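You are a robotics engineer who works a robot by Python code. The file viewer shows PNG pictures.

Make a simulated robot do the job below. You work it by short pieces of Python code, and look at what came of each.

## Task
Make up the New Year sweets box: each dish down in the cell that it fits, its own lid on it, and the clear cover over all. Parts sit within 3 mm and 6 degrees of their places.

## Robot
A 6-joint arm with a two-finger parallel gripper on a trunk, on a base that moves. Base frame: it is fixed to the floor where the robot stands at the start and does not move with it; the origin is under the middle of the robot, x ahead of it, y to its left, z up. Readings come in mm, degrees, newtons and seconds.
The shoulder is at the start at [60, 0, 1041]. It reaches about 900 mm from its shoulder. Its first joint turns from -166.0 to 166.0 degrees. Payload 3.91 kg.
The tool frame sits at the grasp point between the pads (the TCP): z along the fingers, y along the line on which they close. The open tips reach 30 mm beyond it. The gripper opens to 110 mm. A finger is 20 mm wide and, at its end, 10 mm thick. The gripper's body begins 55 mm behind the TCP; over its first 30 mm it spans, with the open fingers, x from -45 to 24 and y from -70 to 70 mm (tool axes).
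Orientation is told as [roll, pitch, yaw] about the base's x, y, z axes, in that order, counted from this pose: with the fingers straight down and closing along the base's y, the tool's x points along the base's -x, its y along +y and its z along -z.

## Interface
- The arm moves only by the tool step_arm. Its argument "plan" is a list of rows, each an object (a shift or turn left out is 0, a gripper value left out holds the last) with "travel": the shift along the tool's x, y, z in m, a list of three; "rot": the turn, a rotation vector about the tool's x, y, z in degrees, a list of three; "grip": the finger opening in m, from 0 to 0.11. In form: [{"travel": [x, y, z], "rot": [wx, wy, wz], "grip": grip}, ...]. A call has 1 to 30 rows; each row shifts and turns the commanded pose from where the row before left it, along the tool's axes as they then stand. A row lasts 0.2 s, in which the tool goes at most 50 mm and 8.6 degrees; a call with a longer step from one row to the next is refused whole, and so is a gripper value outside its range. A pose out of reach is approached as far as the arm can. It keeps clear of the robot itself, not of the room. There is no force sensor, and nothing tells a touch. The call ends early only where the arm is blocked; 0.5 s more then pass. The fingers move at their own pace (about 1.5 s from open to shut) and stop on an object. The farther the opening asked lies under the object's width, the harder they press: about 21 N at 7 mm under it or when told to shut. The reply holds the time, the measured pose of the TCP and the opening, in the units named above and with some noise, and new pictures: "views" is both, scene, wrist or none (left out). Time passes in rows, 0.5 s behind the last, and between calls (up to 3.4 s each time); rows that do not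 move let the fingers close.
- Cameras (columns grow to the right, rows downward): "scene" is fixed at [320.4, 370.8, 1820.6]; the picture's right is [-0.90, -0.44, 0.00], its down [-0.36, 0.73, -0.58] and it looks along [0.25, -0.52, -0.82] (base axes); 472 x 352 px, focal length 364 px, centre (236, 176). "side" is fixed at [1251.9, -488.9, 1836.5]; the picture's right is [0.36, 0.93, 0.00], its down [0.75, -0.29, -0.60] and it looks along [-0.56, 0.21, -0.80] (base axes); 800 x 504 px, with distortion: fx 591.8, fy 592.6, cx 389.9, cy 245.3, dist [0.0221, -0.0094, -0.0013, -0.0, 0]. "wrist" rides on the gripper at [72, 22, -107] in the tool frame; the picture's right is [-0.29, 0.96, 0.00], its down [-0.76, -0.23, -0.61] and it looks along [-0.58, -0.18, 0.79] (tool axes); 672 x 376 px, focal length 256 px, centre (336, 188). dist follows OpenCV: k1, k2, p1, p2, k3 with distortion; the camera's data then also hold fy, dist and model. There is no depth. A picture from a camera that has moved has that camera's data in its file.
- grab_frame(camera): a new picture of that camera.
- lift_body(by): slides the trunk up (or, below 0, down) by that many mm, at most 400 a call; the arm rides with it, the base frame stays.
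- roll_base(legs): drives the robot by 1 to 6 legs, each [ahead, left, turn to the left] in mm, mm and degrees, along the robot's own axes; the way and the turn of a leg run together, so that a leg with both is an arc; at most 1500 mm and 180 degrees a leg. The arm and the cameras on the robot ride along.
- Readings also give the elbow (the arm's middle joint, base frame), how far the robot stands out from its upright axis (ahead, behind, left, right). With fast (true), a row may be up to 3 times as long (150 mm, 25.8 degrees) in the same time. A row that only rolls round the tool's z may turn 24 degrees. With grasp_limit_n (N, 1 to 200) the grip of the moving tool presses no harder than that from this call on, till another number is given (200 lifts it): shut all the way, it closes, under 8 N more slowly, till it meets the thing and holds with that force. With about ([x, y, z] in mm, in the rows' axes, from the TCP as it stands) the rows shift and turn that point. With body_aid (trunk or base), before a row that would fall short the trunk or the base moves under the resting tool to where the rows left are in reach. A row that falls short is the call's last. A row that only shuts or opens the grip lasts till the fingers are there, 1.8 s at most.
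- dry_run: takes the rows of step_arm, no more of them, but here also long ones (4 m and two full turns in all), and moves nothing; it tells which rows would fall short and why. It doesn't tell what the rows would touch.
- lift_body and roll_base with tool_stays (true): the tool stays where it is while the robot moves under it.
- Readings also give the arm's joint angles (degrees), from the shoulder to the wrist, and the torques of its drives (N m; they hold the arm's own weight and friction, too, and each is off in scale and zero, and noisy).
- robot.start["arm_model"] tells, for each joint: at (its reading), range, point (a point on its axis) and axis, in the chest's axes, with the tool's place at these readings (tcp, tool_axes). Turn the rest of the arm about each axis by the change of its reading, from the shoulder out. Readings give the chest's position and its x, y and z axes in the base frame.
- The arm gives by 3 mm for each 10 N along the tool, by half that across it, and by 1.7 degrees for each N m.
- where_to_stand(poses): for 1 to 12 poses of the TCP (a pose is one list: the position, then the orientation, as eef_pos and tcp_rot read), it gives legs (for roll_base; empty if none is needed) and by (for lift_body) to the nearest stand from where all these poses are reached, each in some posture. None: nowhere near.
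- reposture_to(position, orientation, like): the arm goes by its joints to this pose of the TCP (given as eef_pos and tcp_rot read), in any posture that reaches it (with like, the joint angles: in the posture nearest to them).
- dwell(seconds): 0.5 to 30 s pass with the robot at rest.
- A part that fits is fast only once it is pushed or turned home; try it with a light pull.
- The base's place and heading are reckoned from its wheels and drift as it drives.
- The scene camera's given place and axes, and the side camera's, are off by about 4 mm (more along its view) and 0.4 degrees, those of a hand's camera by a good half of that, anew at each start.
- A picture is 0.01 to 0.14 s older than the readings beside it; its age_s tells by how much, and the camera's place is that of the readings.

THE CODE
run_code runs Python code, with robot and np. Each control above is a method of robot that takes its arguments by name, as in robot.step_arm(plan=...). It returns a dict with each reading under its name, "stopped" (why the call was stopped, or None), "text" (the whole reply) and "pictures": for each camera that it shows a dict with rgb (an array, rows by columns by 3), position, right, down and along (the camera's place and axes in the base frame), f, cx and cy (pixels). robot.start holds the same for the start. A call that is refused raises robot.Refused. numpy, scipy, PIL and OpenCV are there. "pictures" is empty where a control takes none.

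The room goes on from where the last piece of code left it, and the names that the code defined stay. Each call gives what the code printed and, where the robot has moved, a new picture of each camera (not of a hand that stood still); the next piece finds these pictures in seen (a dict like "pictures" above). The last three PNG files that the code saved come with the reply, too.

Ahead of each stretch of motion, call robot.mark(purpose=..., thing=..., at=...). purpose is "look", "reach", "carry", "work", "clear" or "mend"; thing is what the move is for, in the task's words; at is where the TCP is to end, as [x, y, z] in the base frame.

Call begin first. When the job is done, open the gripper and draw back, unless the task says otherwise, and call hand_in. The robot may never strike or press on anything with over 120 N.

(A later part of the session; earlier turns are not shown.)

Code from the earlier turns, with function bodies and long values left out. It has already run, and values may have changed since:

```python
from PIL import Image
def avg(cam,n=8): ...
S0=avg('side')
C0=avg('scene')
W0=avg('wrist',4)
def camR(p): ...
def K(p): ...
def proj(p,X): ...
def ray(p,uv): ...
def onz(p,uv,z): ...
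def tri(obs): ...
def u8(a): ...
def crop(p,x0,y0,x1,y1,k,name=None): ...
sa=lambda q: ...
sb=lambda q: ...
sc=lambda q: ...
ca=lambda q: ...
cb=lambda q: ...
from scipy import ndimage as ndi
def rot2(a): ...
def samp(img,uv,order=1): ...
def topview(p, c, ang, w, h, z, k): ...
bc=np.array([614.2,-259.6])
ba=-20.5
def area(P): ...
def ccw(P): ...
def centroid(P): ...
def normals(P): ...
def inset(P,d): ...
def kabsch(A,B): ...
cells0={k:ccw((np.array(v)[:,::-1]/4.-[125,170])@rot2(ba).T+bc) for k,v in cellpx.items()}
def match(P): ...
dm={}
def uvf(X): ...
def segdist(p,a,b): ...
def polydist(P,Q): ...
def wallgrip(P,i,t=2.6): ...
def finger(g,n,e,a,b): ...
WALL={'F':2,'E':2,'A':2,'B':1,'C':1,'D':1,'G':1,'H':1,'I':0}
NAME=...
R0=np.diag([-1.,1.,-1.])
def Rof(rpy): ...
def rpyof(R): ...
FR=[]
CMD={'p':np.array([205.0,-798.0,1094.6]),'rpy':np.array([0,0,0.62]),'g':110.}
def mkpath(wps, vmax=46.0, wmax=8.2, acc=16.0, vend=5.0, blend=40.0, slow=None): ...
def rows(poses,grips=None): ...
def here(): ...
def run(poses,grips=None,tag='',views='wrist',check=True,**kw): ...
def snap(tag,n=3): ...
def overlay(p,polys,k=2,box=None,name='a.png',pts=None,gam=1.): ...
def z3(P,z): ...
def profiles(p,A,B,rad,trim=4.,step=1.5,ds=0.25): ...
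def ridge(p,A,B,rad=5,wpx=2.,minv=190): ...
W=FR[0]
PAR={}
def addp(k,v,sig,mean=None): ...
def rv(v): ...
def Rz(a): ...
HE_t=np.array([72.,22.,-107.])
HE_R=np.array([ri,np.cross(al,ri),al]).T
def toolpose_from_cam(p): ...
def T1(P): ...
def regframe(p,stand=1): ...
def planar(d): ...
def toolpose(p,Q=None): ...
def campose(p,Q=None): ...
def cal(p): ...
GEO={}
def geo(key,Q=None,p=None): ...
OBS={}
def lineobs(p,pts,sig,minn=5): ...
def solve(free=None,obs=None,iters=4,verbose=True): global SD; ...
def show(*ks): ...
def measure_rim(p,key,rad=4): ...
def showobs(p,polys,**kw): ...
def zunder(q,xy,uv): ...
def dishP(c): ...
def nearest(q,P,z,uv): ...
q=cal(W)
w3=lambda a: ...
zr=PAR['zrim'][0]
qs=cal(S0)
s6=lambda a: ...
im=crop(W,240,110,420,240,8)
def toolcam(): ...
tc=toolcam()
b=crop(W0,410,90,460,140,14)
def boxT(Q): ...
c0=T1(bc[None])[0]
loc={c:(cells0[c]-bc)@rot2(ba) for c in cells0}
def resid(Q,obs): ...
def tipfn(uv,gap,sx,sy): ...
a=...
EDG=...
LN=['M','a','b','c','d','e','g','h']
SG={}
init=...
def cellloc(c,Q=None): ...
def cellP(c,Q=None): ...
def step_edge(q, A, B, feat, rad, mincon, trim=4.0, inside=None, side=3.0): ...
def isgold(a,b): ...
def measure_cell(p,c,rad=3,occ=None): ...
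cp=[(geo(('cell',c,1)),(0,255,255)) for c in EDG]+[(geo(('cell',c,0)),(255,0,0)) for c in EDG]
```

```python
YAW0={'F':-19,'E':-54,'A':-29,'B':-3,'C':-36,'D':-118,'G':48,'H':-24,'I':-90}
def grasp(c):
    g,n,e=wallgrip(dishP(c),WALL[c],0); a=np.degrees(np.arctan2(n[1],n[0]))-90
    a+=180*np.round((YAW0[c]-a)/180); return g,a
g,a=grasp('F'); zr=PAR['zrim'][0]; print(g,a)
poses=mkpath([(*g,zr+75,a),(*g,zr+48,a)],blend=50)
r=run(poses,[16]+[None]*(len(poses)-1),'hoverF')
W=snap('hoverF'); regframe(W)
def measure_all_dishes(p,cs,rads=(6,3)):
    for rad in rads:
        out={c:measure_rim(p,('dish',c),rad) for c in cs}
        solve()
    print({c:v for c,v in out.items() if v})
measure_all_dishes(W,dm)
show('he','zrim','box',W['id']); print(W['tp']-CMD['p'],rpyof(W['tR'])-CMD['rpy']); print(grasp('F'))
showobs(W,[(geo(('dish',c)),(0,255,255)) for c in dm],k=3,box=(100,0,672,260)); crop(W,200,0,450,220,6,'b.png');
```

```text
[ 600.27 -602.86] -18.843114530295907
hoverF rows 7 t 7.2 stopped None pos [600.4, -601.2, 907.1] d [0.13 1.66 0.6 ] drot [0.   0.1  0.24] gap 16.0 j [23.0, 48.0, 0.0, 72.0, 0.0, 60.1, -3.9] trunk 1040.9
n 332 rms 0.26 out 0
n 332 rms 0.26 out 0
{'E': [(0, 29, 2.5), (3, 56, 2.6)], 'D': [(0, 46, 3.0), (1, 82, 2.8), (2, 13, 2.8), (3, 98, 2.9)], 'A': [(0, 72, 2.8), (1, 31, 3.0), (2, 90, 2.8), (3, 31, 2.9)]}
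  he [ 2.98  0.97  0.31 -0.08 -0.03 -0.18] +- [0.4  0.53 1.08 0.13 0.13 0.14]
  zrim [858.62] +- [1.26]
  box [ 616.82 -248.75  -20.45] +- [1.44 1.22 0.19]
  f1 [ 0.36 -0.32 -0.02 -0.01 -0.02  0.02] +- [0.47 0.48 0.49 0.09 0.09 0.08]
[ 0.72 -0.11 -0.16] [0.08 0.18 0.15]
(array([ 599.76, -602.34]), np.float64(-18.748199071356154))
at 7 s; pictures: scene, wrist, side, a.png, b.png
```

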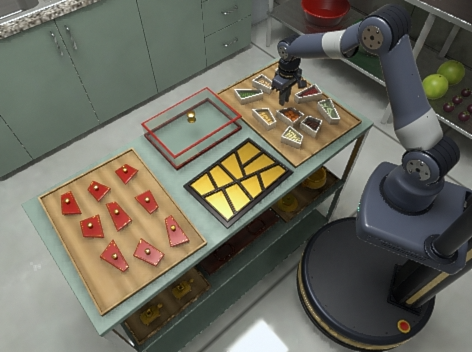

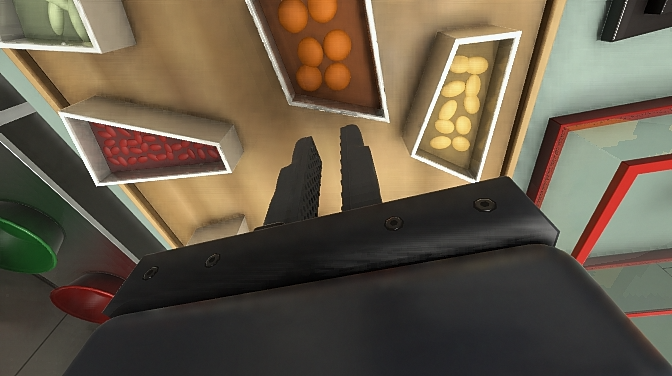

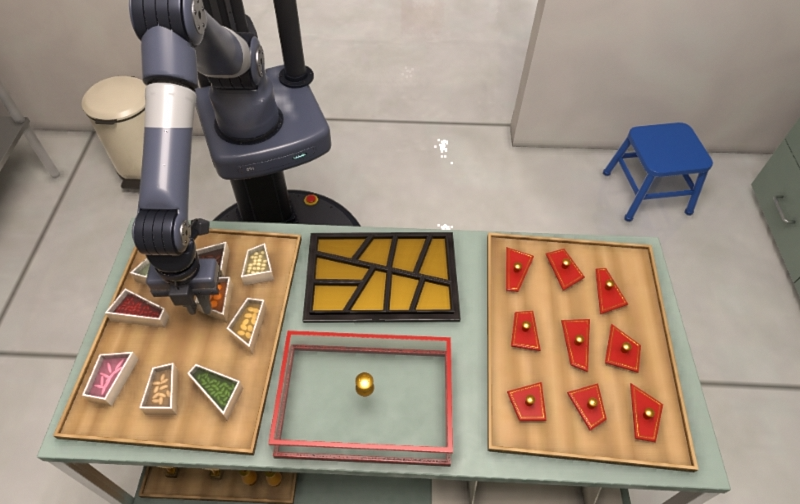

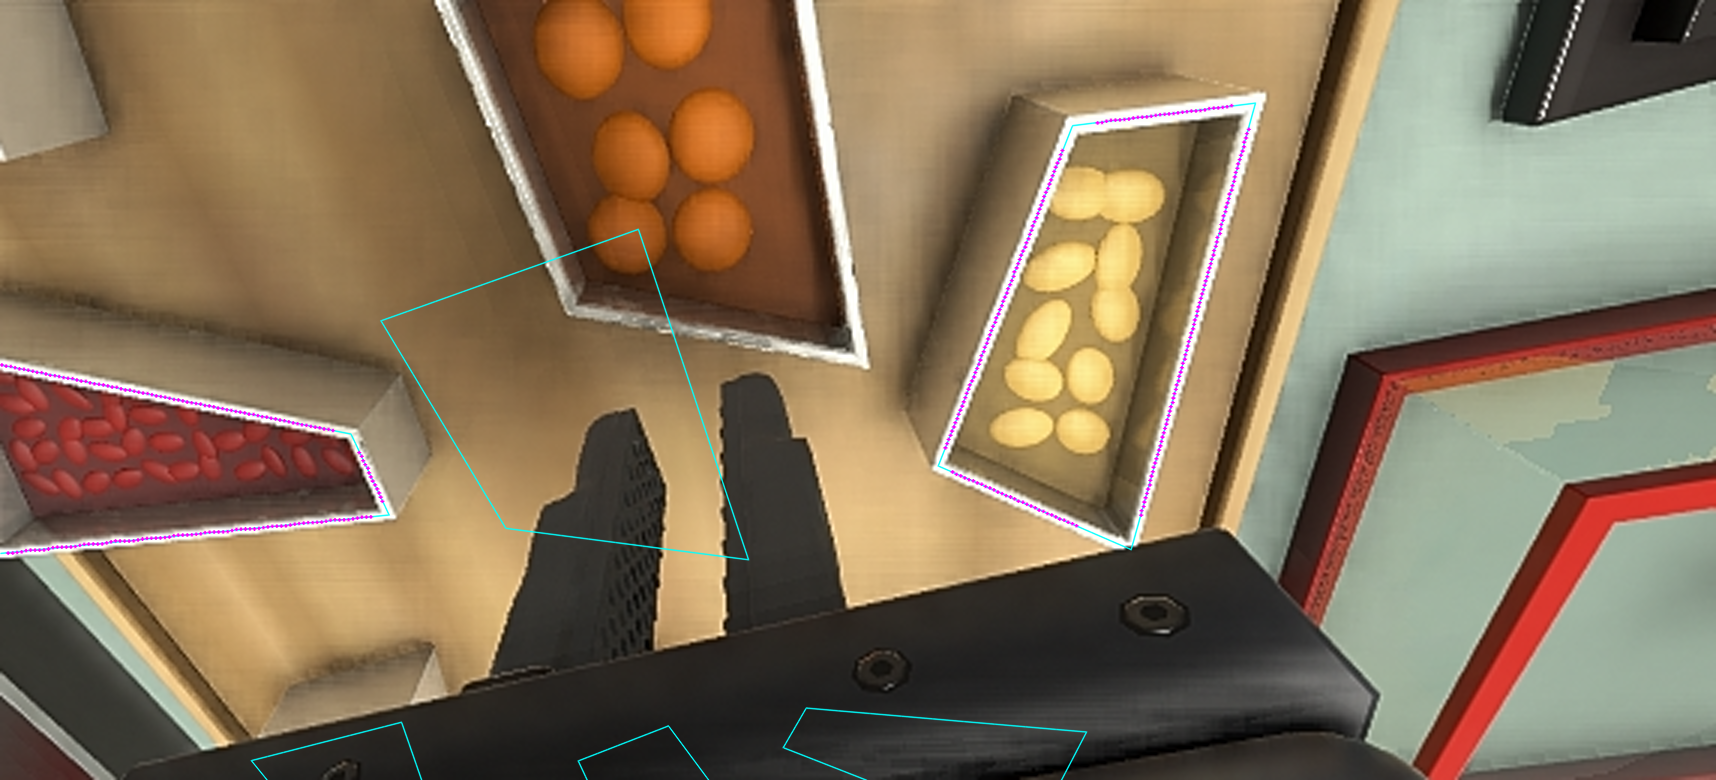

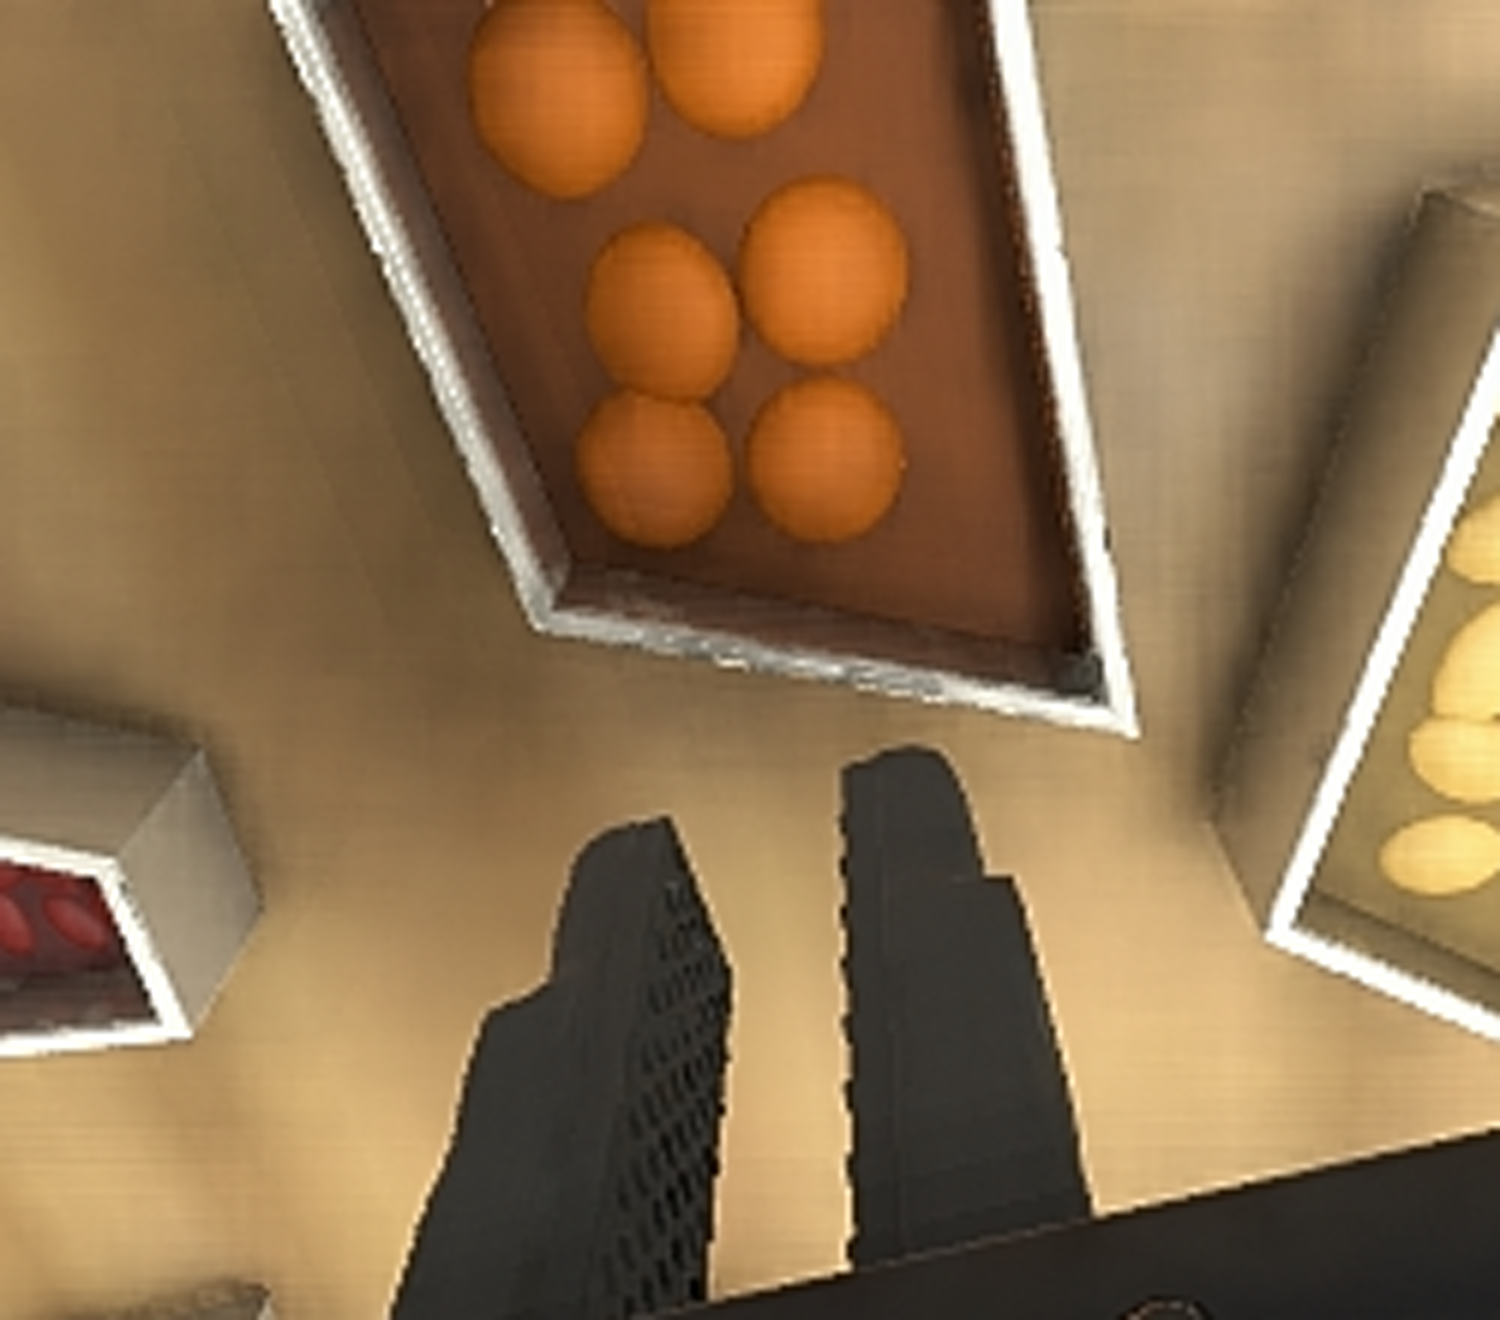

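```python
S1=avg('side',3); C1=avg('scene',3); S1['cam']='side'; C1['cam']='scene'; S1['id']='S1'; C1['id']='C1'
dp=[(geo(('dish',c)),(0,255,255)) for c in dm]
overlay(cal(S1),dp,6,(70,200,290,430),'a.png'); overlay(cal(C1),dp,10,(225,50,365,170),'b.png')
W2=avg('wrist',1); crop(W2,0,0,672,376,2,'c.png'); print(np.abs(W2['rgb']-W['rgb']).mean())
```

```text
2.123399330181245
at 7 s; pictures: a.png, b.png, c.png
```

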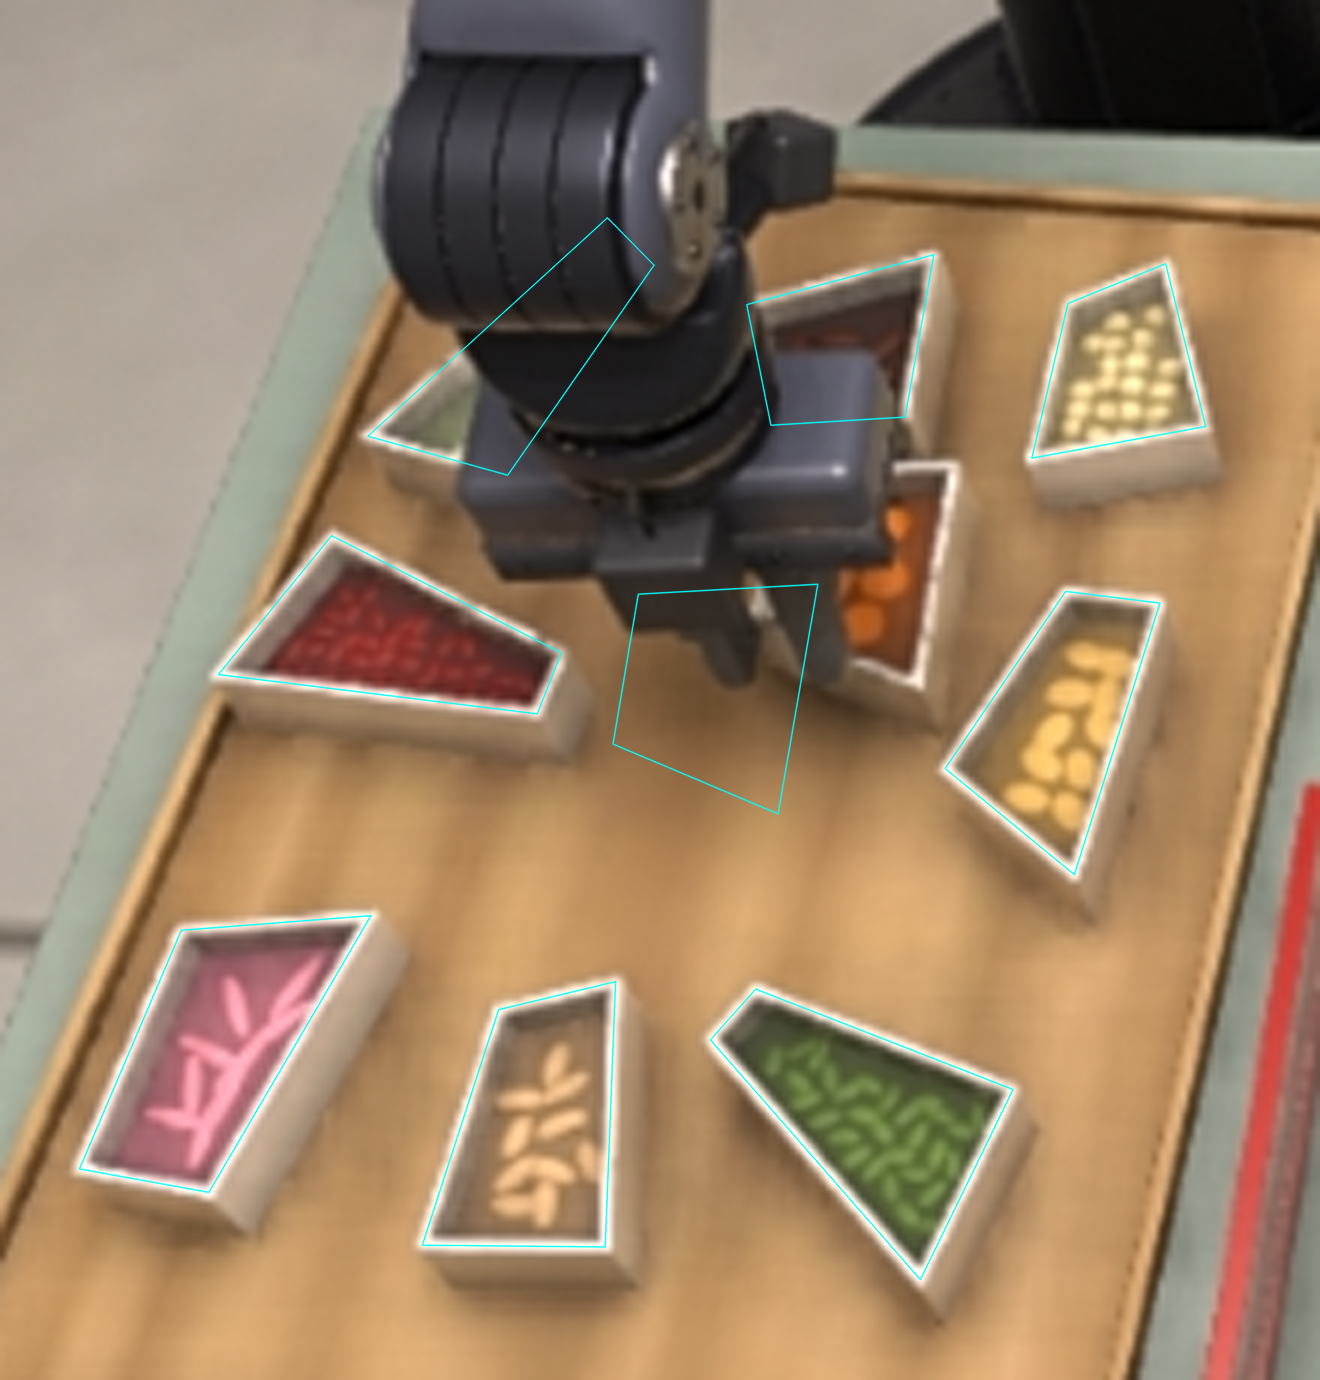

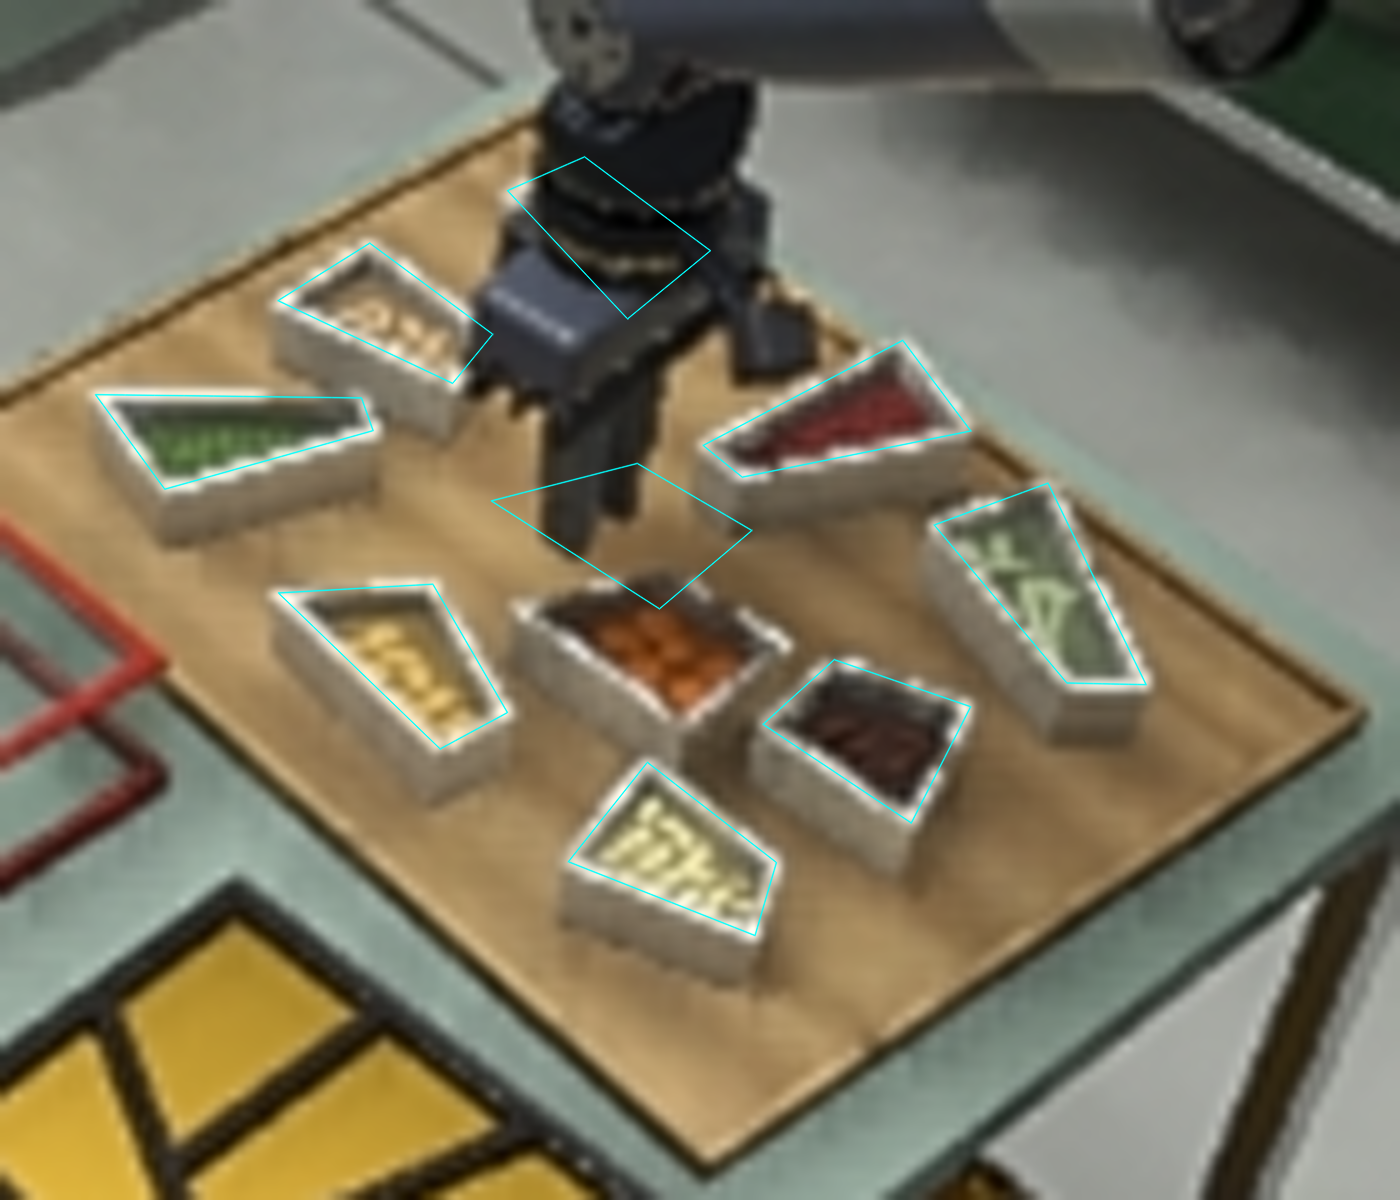

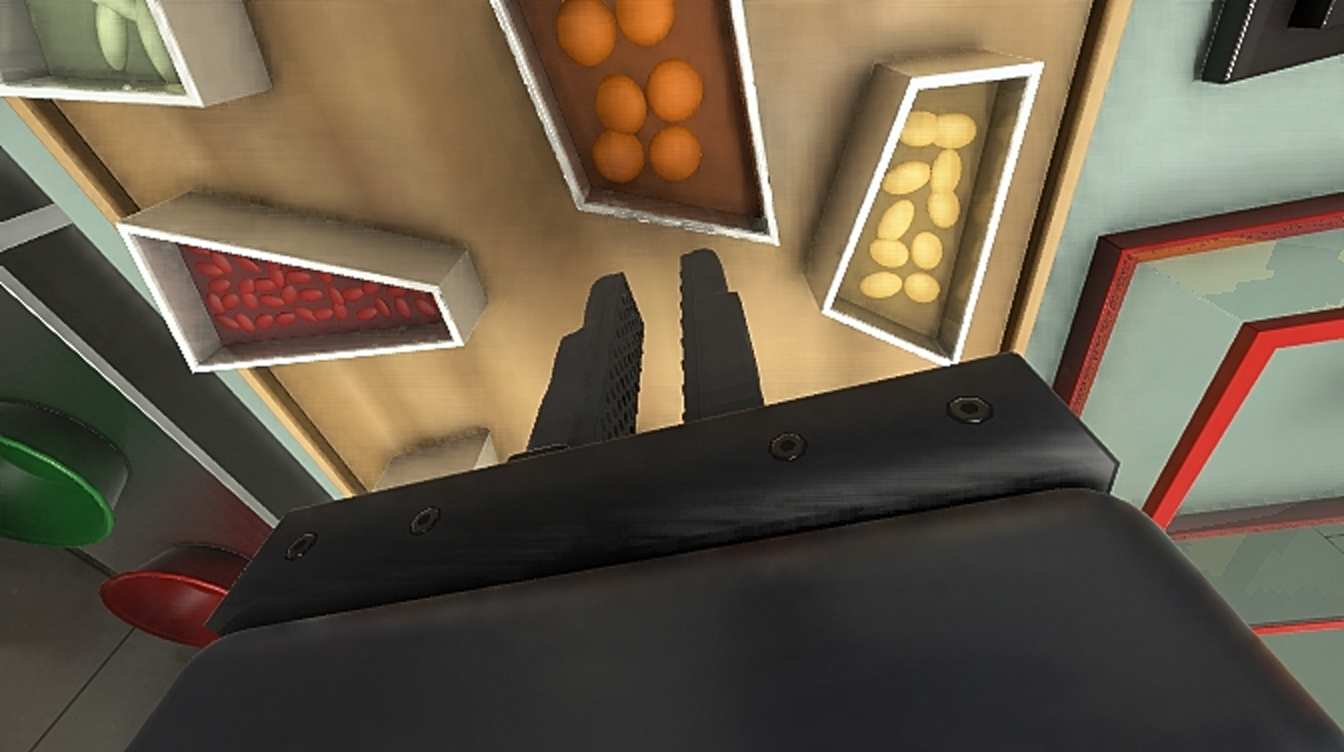

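```python
CEN={c:centroid(dishP(c)) for c in dm}
def dish_at(c,pose,Q=None):
    Q=Q or PAR; return (Q['dish'+c].reshape(4,2)-CEN[c])@rot2(pose[2]).T+pose[:2]
GEO['mov']=lambda key,Q,p: z3(dish_at(key[1],Q['mov%s%d'%key[1:]],Q),Q['zrim'][0])
CUR={c:('dish',c) for c in dm}
def curP(c): return geo(CUR[c])[:,:2]
q=cal(W); Xn=onz(q,np.array([(572,310),(862,362)])/3.+[100,0],PAR['zrim'][0])[:,:2]; P=dishP('F'); print(P,Xn)
th_,t_,e_=kabsch(P[[1,2]],Xn); print(th_,e_)
addp('movF1',[*(rot2(th_)@CEN['F']+t_),th_],[10,10,10]); CUR['F']=('mov','F',1)
def ridge_(p,A,B,rad,wpx,minv): return ridge(p,A,B,rad,wpx,minv)
def measure_rim(p,key,rad=4,minv=None):
    q=cal(p); G=geo(key,None,p); res=[]
    for i in range(4):
        A,B=G[i],G[(i+1)%4]; n=np.cross(B-A,[0,0,1.]); n/=np.linalg.norm(n); M=(A+B)/2
        if (M-q['position'])@q['along']<30: continue
        u=proj(q,[M-n*2.7/2,M+n*2.7/2,M+(B-A)*.01,M]); t_=u[2]-u[3]; t_/=np.linalg.norm(t_); wpx=abs((u[1]-u[0])@[-t_[1],t_[0]])
        if wpx>14: continue
        pts,ws=ridge(q,A,B,rad,max(wpx,1.3),minv or 150)
        o=lineobs(p,pts,{'wrist':.3,'side':.15,'scene':.25}[p['cam']],8 if p['cam']=='wrist' else 5); OBS.pop((p['id'],key,i),None)
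        if o: o['p']=p; o['w']=np.median(ws)/wpx*2.7; OBS[(p['id'],key,i)]=o; res.append((i,len(o['pts'])))
    return res
for rad in (6,3):
    print(measure_rim(W,CUR['F'],rad),measure_rim(S1,CUR['F'],2),measure_rim(C1,CUR['F'],1.5)); solve()
show('movF1'); print(PAR['movF1'][:2]-CEN['F'])
def grasp(c):
    g,n,e=wallgrip(curP(c),WALL[c],0); a=np.degrees(np.arctan2(n[1],n[0]))-90
    a+=180*np.round((YAW0[c]-a)/180); return g,a
def clearance(c,gap=16):
    g,n,e=wallgrip(curP(c),WALL[c],0); fo=finger(g,n,e,gap/2,gap/2+11)
    return min((round(float(polydist(fo,inset(curP(d),-1.4))),1),d) for d in CUR if d!=c)
print(grasp('F'),clearance('F'),[(d,round(polydist(inset(curP('F'),-1.4),inset(curP(d),-1.4)),1)) for d in 'ABI'])
showobs(W,[(geo(CUR[c]),(0,255,255)) for c in dm],k=3,box=(100,0,672,260))
q=cal(W); zr=PAR['zrim'][0]
for c,top,bot in [('D',(190*1/6+200,1037/6),(262/6+200,903/6)),('D',(117/6+200,860/6),(203/6+200,748/6)),('A',(1267/6+200,938/6),(1210/6+200,820/6)),('E',(100,53),(135,45))]:
    print('bottom',c,zunder(q,nearest(q,inset(dishP(c),-1.4),zr,top),np.array(bot)))
```

```text
[[ 549.62 -645.21]
 [ 601.92 -661.03]
 [ 644.56 -617.55]
 [ 566.29 -590.98]] [[ 570.62 -611.69]
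 [ 614.55 -568.83]]
-1.2657701198185334 0.2317906260919757
[(0, 66), (1, 35), (2, 77)] [(2, 21), (3, 8)] [(2, 8)]
n 344 rms 0.27 out 0
[(0, 66), (1, 34), (2, 76)] [(2, 21), (3, 8)] [(2, 8)]
n 344 rms 0.26 out 0
  movF1 [ 560.82 -576.99   -1.15] +- [0.32 0.25 0.31]
[-30.59  49.94]
(array([ 569.65, -552.6 ]), np.float64(-19.939155154315316)) (21.6, 'A') [('A', np.float64(21.2)), ('B', np.float64(22.0)), ('I', np.float64(16.1))]
bottom D (np.float64(826.2), np.float64(1.43))
bottom D (np.float64(827.4), np.float64(0.74))
bottom A (np.float64(828.1), np.float64(0.2))
bottom E (np.float64(829.8), np.float64(0.15))
at 7 s; pictures: a.png
```

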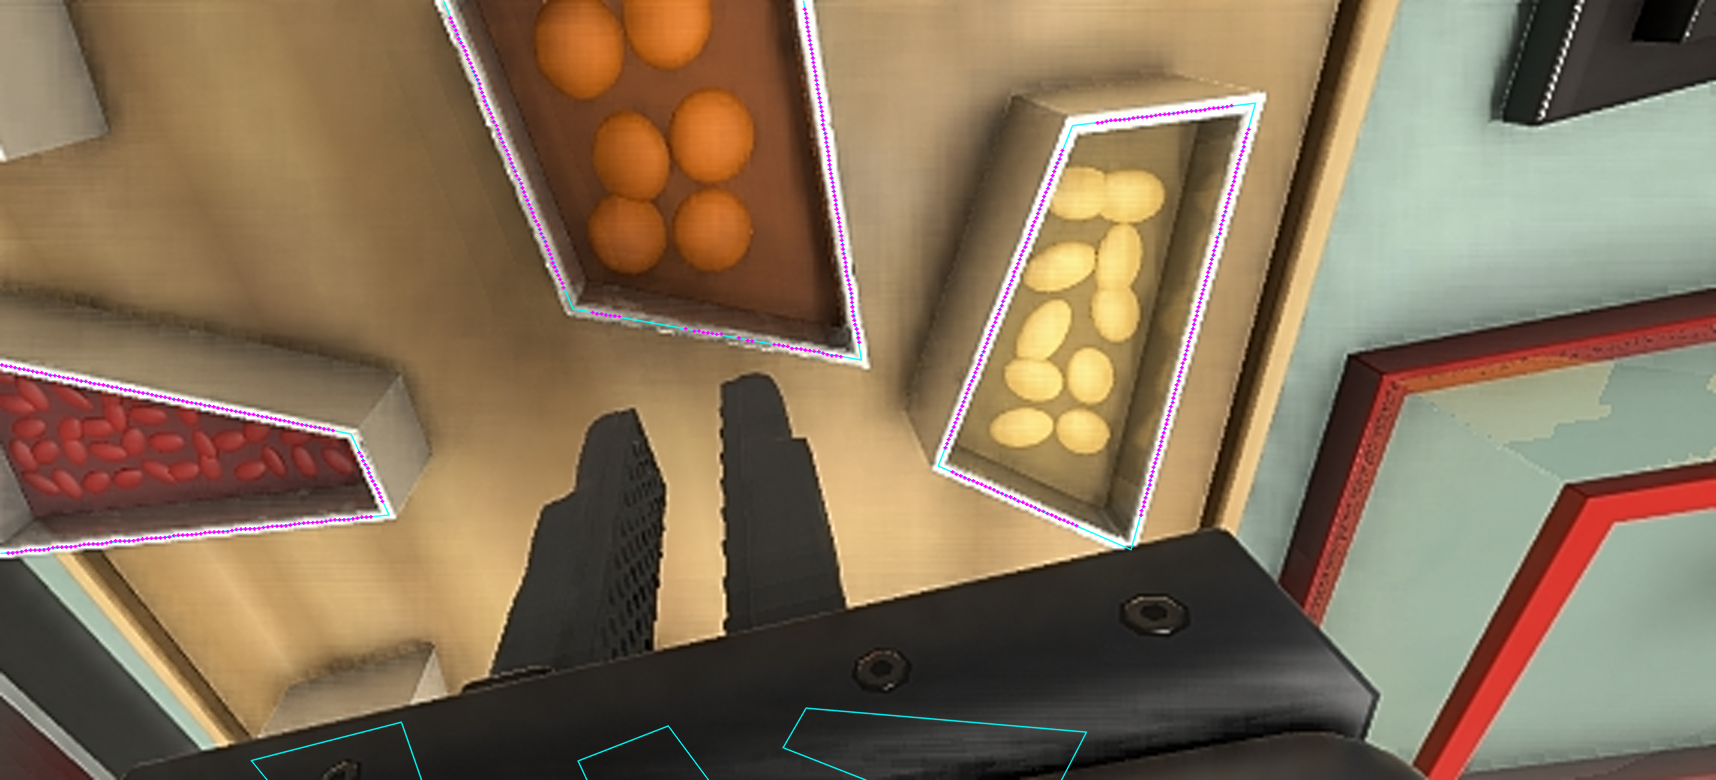

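```python
g,a=grasp('F'); zr=PAR['zrim'][0]
robot.mark(purpose='reach',thing=NAME['F'],at=[float(g[0]),float(g[1]),float(zr+19)])
poses=mkpath([(*g,zr+47,a),(*g,zr+38,a)],blend=20)
r=run(poses,None,'hoverF2')
W=snap('hoverF2'); regframe(W)
def measure_cur(p,rads=(6,3),cs=None):
    for rad in rads:
        out={c:measure_rim(p,CUR[c],rad) for c in (cs or CUR)}
        solve()
    print({c:v for c,v in out.items() if v})
measure_cur(W)
show('he','zrim','box',W['id']); print(W['tp']-CMD['p'],rpyof(W['tR'])-CMD['rpy']); print(grasp('F'))
a_,R_=toolpose(W); print('rim in tool',((geo(CUR['F'])-a_)@R_))
showobs(W,[(geo(CUR[c]),(0,255,255)) for c in CUR],k=3,box=(100,0,672,260))
```

```text
hoverF2 rows 4 t 8.3 stopped None pos [570.8, -550.5, 899.0] d [1.15 2.1  2.36] drot [-0.1   0.   -0.26] gap 16.0 j [18.6, 43.2, 0.0, 83.3, -0.1, 53.6, 2.1] trunk 1040.9
n 380 rms 0.27 out 0
n 382 rms 0.28 out 0
{'E': [(0, 111), (2, 22), (3, 46)], 'I': [(1, 76), (2, 42), (3, 36)], 'B': [(0, 75), (3, 38)], 'D': [(0, 34), (1, 32), (2, 8), (3, 82)], 'F': [(0, 47), (1, 18), (2, 27), (3, 55)], 'A': [(0, 32), (2, 26), (3, 26)]}
  he [ 3.07  0.89  0.28 -0.1  -0.05 -0.25] +- [0.36 0.49 1.08 0.1  0.12 0.13]
  zrim [858.43] +- [1.18]
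  box [ 615.7  -248.78  -20.34] +- [1.26 1.04 0.18]
  f2 [ 0.63  0.03  0.44 -0.02  0.   -0.07] +- [0.39 0.4  0.4  0.07 0.08 0.06]
[-0.33  1.19 -1.24] [-0.11  0.11 -0.24]
(array([ 569.3 , -552.58]), np.float64(-19.817807461484605))
rim in tool [[ 33.28 -58.23  37.61]
 [-21.13 -56.09  37.49]
 [-47.13  -0.91  37.32]
 [ 35.49  -1.53  37.48]]
at 8 s; pictures: scene, wrist, side, a.png
```

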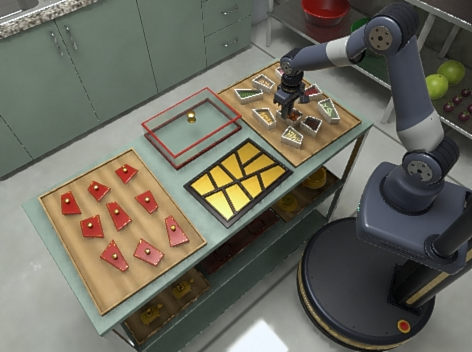

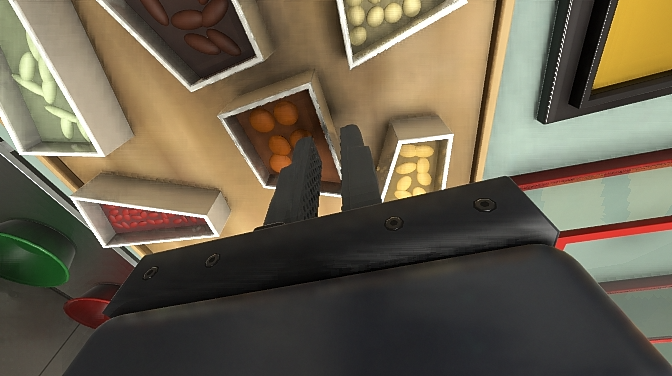

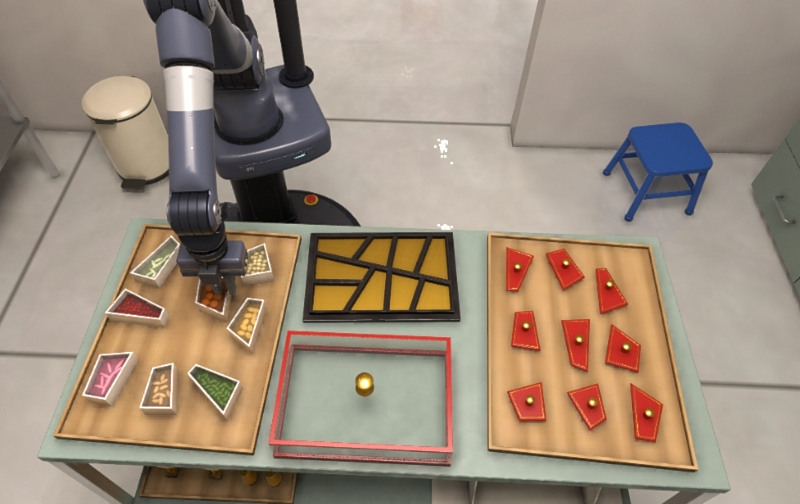

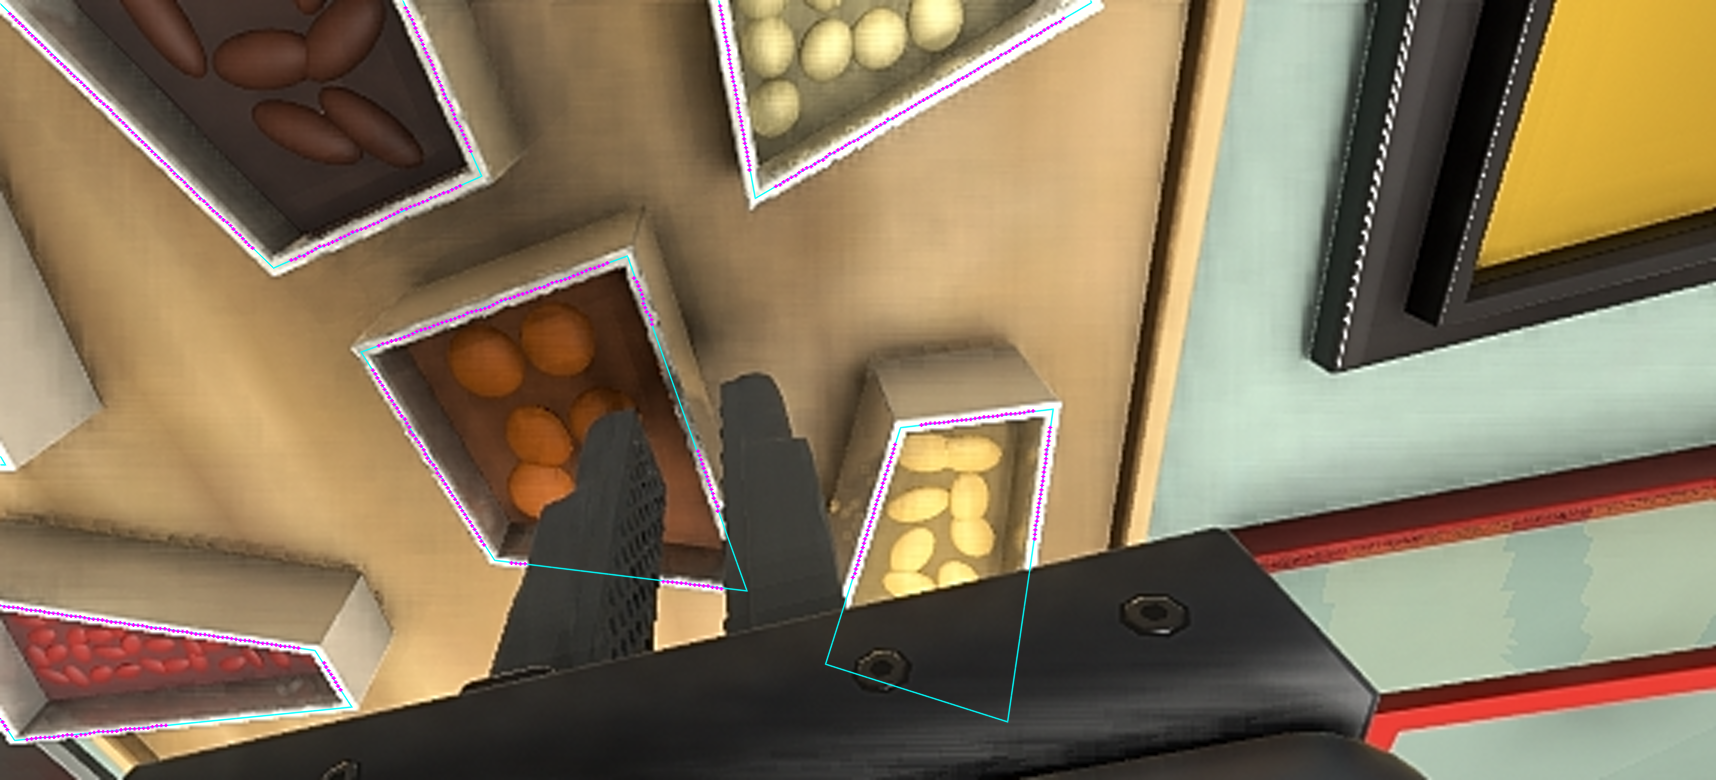

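```python
def offs(p):
    a_,R_=toolpose(p); y=rpyof(R_); d=np.r_[p['cmd'][:3]-a_,(p['cmd'][3]-y[2]+180)%360-180]; return d
print([offs(p) for p in FR])
def pinch(c,p,depth=11.):
    g,a=grasp(c); d=offs(p); tgt=np.r_[g,PAR['zrim'][0]+30-depth,a]+d
    poses=mkpath([tgt],acc=10,vend=4); n=len(poses)
    return run(poses+[poses[-1]],[None]*n+[0],'pinch'+c)
r=pinch('F',W)
W=snap('pinchF',2); regframe(W)
measure_cur(W,cs=[c for c in CUR if c!='F'],rads=(3,))
def heldT(c,Q=None):
    Q=Q or PAR; h=Q['held'+c]; return h[:3],Rof([h[3],h[4],h[5]]).T   # dish frame -> tool frame
def heldgeo(key,Q,p):
    c=key[1]; a,R=toolpose(p,Q); h=Q['held%s%d'%key[1:]]
    L=z3(Q['dish'+c].reshape(4,2)-CEN[c],0.); return (L@(R0@rv([h[3],h[4],0])@Rz(h[5])).T+h[:3])@R.T+a
GEO['held']=heldgeo
def init_held(c,k,p,P):
    a,R=toolpose(p); th,t,_=kabsch(dishP(c)-CEN[c],P); addp('held%s%d'%(c,k),[*(R.T@(np.r_[t,PAR['zrim'][0]]-a)),0,0,th-rpyof(R)[2]],[2,2,2,2,2,2])
init_held('F',0,W,curP('F')); print(PAR['heldF0'])
for rad in (5,3): print(measure_rim(W,('held','F',0),rad)); solve()
show('heldF0'); a_,R_=toolpose(W); print((geo(('held','F',0),None,W)-a_)@R_, offs(W))
showobs(W,[(geo(('held','F',0),None,W),(0,255,255))],k=6,box=(190,40,420,240))
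```

```text
[array([ 1.2 ,  1.41, -0.9 ,  0.22]), array([-0.77,  0.35,  0.48, -0.21]), array([-0.29, -1.22,  0.8 ,  0.31])]
pinchF rows 4 t 9.7 stopped None pos [567.5, -553.0, 879.6] d [-1.5   0.8   1.37] drot [-0.2   0.3  -0.19] gap 2.7 j [19.0, 45.1, 0.0, 83.7, -0.1, 51.4, 1.3] trunk 1040.9
n 408 rms 0.28 out 0
{'E': [(0, 90), (3, 50)], 'I': [(1, 86), (2, 46), (3, 39)], 'B': [(0, 84), (3, 43)], 'D': [(0, 36), (1, 26), (3, 90)], 'A': [(0, 20), (2, 13), (3, 28)]}
[ -0.7  -24.6   19.46   0.     0.    18.54]
[(0, 51), (1, 11), (3, 35)]
n 414 rms 0.28 out 0
[(0, 51), (1, 11), (3, 35)]
n 414 rms 0.28 out 0
  heldF0 [ -0.69 -25.47  19.04  -0.5   -0.06  18.79] +- [0.6  0.97 1.33 1.65 0.84 0.57]
[[ 33.11 -56.37  18.8 ]
 [-21.28 -54.54  18.76]
 [-47.59   0.49  19.21]
 [ 35.01   0.32  19.3 ]] [ 0.4  -0.12  0.14  0.17]
at 10 s; pictures: scene, wrist, side, a.png
```

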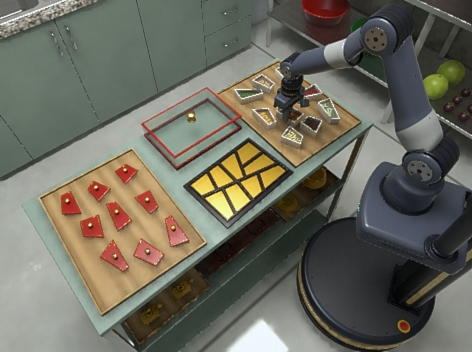

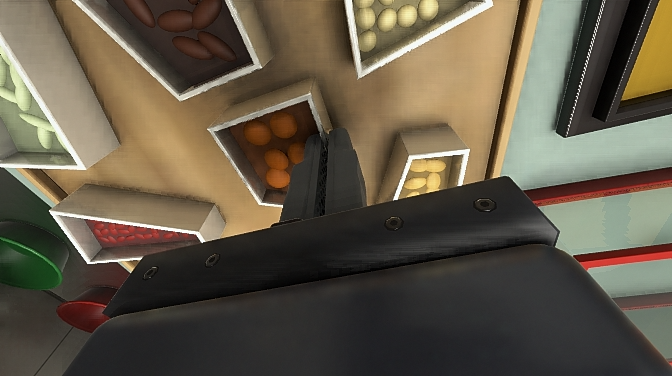

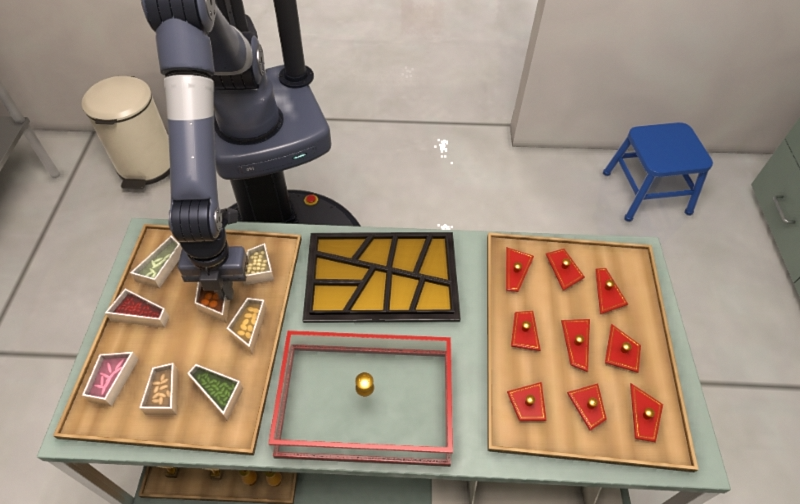

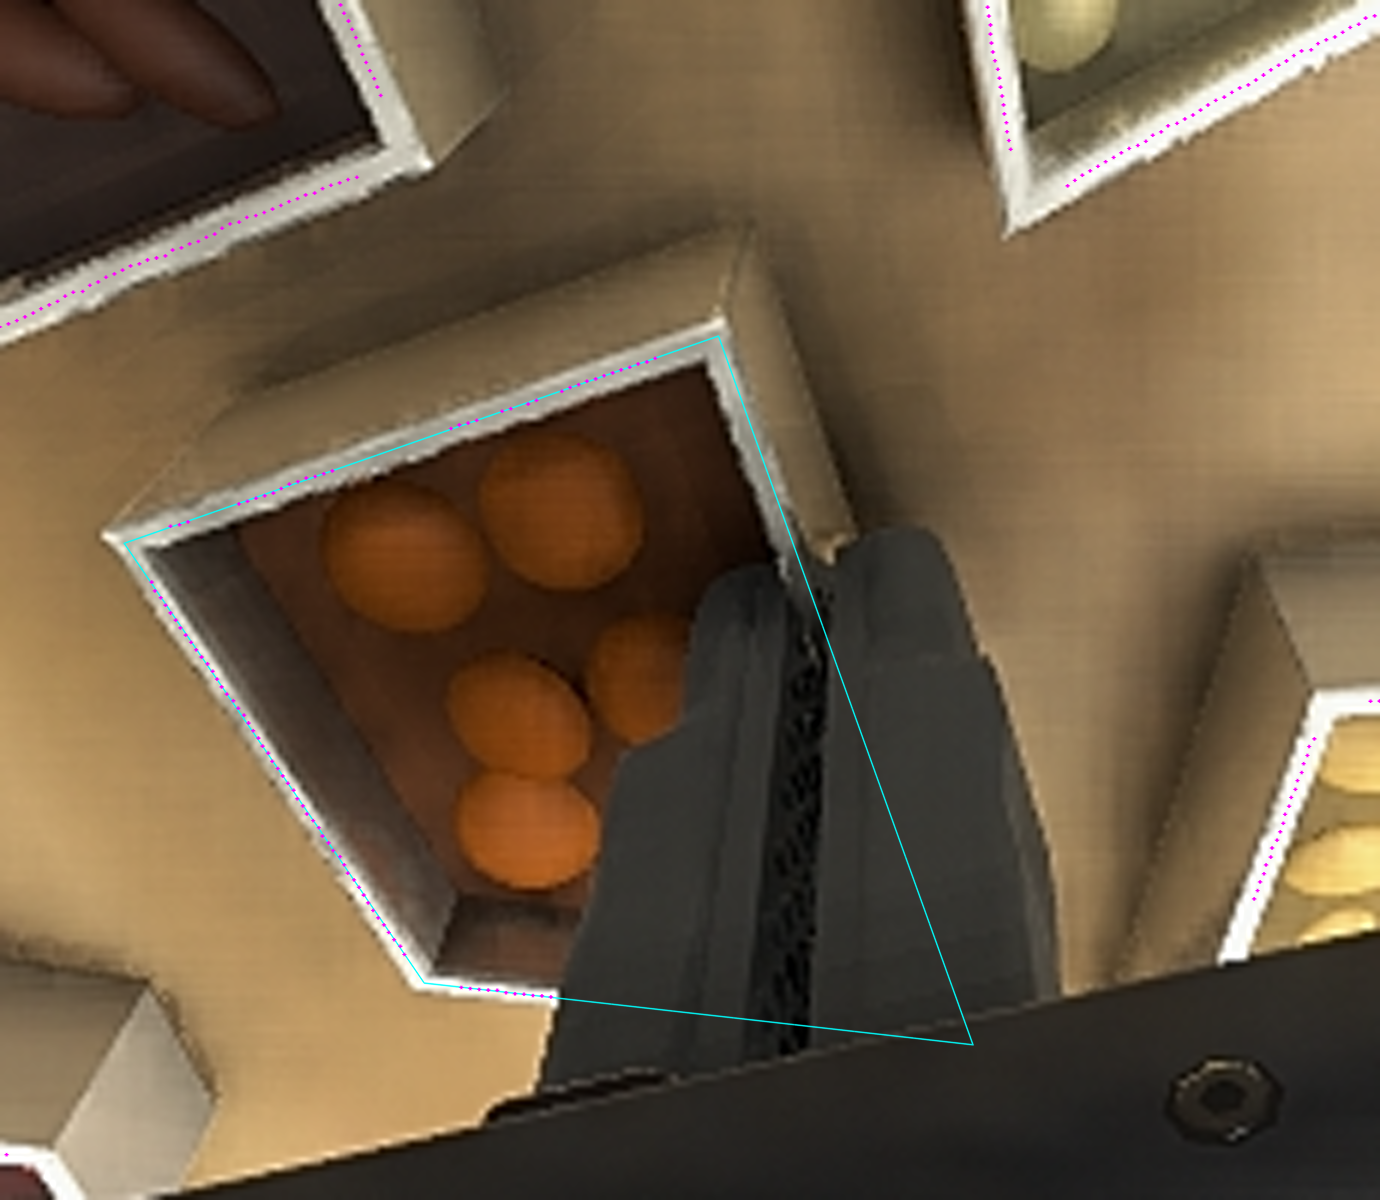

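```python
def T1b(P):
    Rd,td=planar(PAR['drift1']); return (z3(np.array(P,float),0)@Rd.T+td)[:,:2]
COV=ccw(T1b([(705.5,-474.7),(823.4,-205.2),(1010.4,-286),(893.5,-557.5)]))
def celltarget(c):
    # pose (centroid, turn from the start) that the dish has in its cell
    L=dishP(c)-CEN[c]; best=min((kabsch(L,inset(cellP(c),d))[2],d) for d in np.arange(1.5,4,.05)); th,t,e=kabsch(L,inset(cellP(c),best[1])); return t,th
def placetool(c,h,yaw_near):
    # level tool pose that puts the held dish (in-hand pose h) on its cell
    t,th=celltarget(c); a=th-h[5]; a+=360*np.round((yaw_near-a)/360); off=Rof([0,0,a])@h[:3]
    return t-off[:2],a
def checkpath(poses,h,L,hb,obst):
    worst=(1e9,)
    dense=[here()]+list(poses); dense=np.vstack([np.linspace(dense[i],dense[i+1],4)[1:] for i in range(len(poses))])
    for q in dense:
        R=Rof([0,0,q[3]]); c3=q[:3]+R@h[:3]; P=L@rot2(q[3]+h[5]).T+c3[:2]; zb=c3[2]-hb
        for nm,Q,zt in obst:
            if np.linalg.norm(Q.mean(0)-c3[:2])>260 or zb-zt>worst[0]: continue
            d=np.hypot(polydist(P,Q),max(zb-zt,0))
            if d<worst[0]: worst=(round(float(d),1),nm,q[:4].round())
    return worst
PLACED={}
def obstacles(skip=None): return [(d,inset(curP(d),-1.4),PAR['zrim'][0]+(1 if d in PLACED else 0)) for d in CUR if d!=skip]+[('cover',COV,884.)]
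TURN={c:dm[c][2] for c in dm}
def carry(c,h,zc=935.,zh=24.,go=True):
    xy,a=placetool(c,h,YAW0[c]+TURN[c]); p0=here(); z1=PAR['zrim'][0]+h[2]+zh
    robot.mark(purpose='carry',thing=NAME[c],at=[float(xy[0]),float(xy[1]),float(z1-zh)])
    poses=mkpath([(p0[0],p0[1],zc,p0[3]),(*xy,zc,a),(*xy,z1,a)],blend=[(28,45),(45,22)])
    w=checkpath(poses,h,inset(dishP(c),-1.4)-CEN[c],34,obstacles(c)); d=robot.dry_run(plan=rows(poses))['text']; print(w,d,len(poses))
    if go and w[0]>7 and d.startswith('every'): return run(poses,None,'over'+c)
    raise RuntimeError('not run')
r=carry('F',PAR['heldF0'])
W=snap('overF'); regframe(W); S1=avg('side',3); S1['cam']='side'; S1['id']='S2'
addp('heldF1',PAR['heldF0'],[2,2,2,3,3,2])
overlay(cal(W),[(geo(('held','F',1),None,W),(0,255,255))]+[(geo(('cell',c,1)),(0,255,0)) for c in EDG],3,(0,0,560,280),gam=.7)
crop(S1,280,220,420,350,9,'b.png');
```

```text
(16.0, 'A', array([ 572., -542.,  926.,  -14.])) every row is in reach 15
overF rows 15 t 13.1 stopped None pos [611.4, -351.4, 901.3] d [-0.26 -0.05 -0.28] drot [-0.2   0.1  -0.21] gap 2.7 j [-5.2, 45.2, 0.0, 78.8, -0.1, 55.9, -61.9] trunk 1039.9
at 13 s; pictures: scene, wrist, side, a.png, b.png
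```

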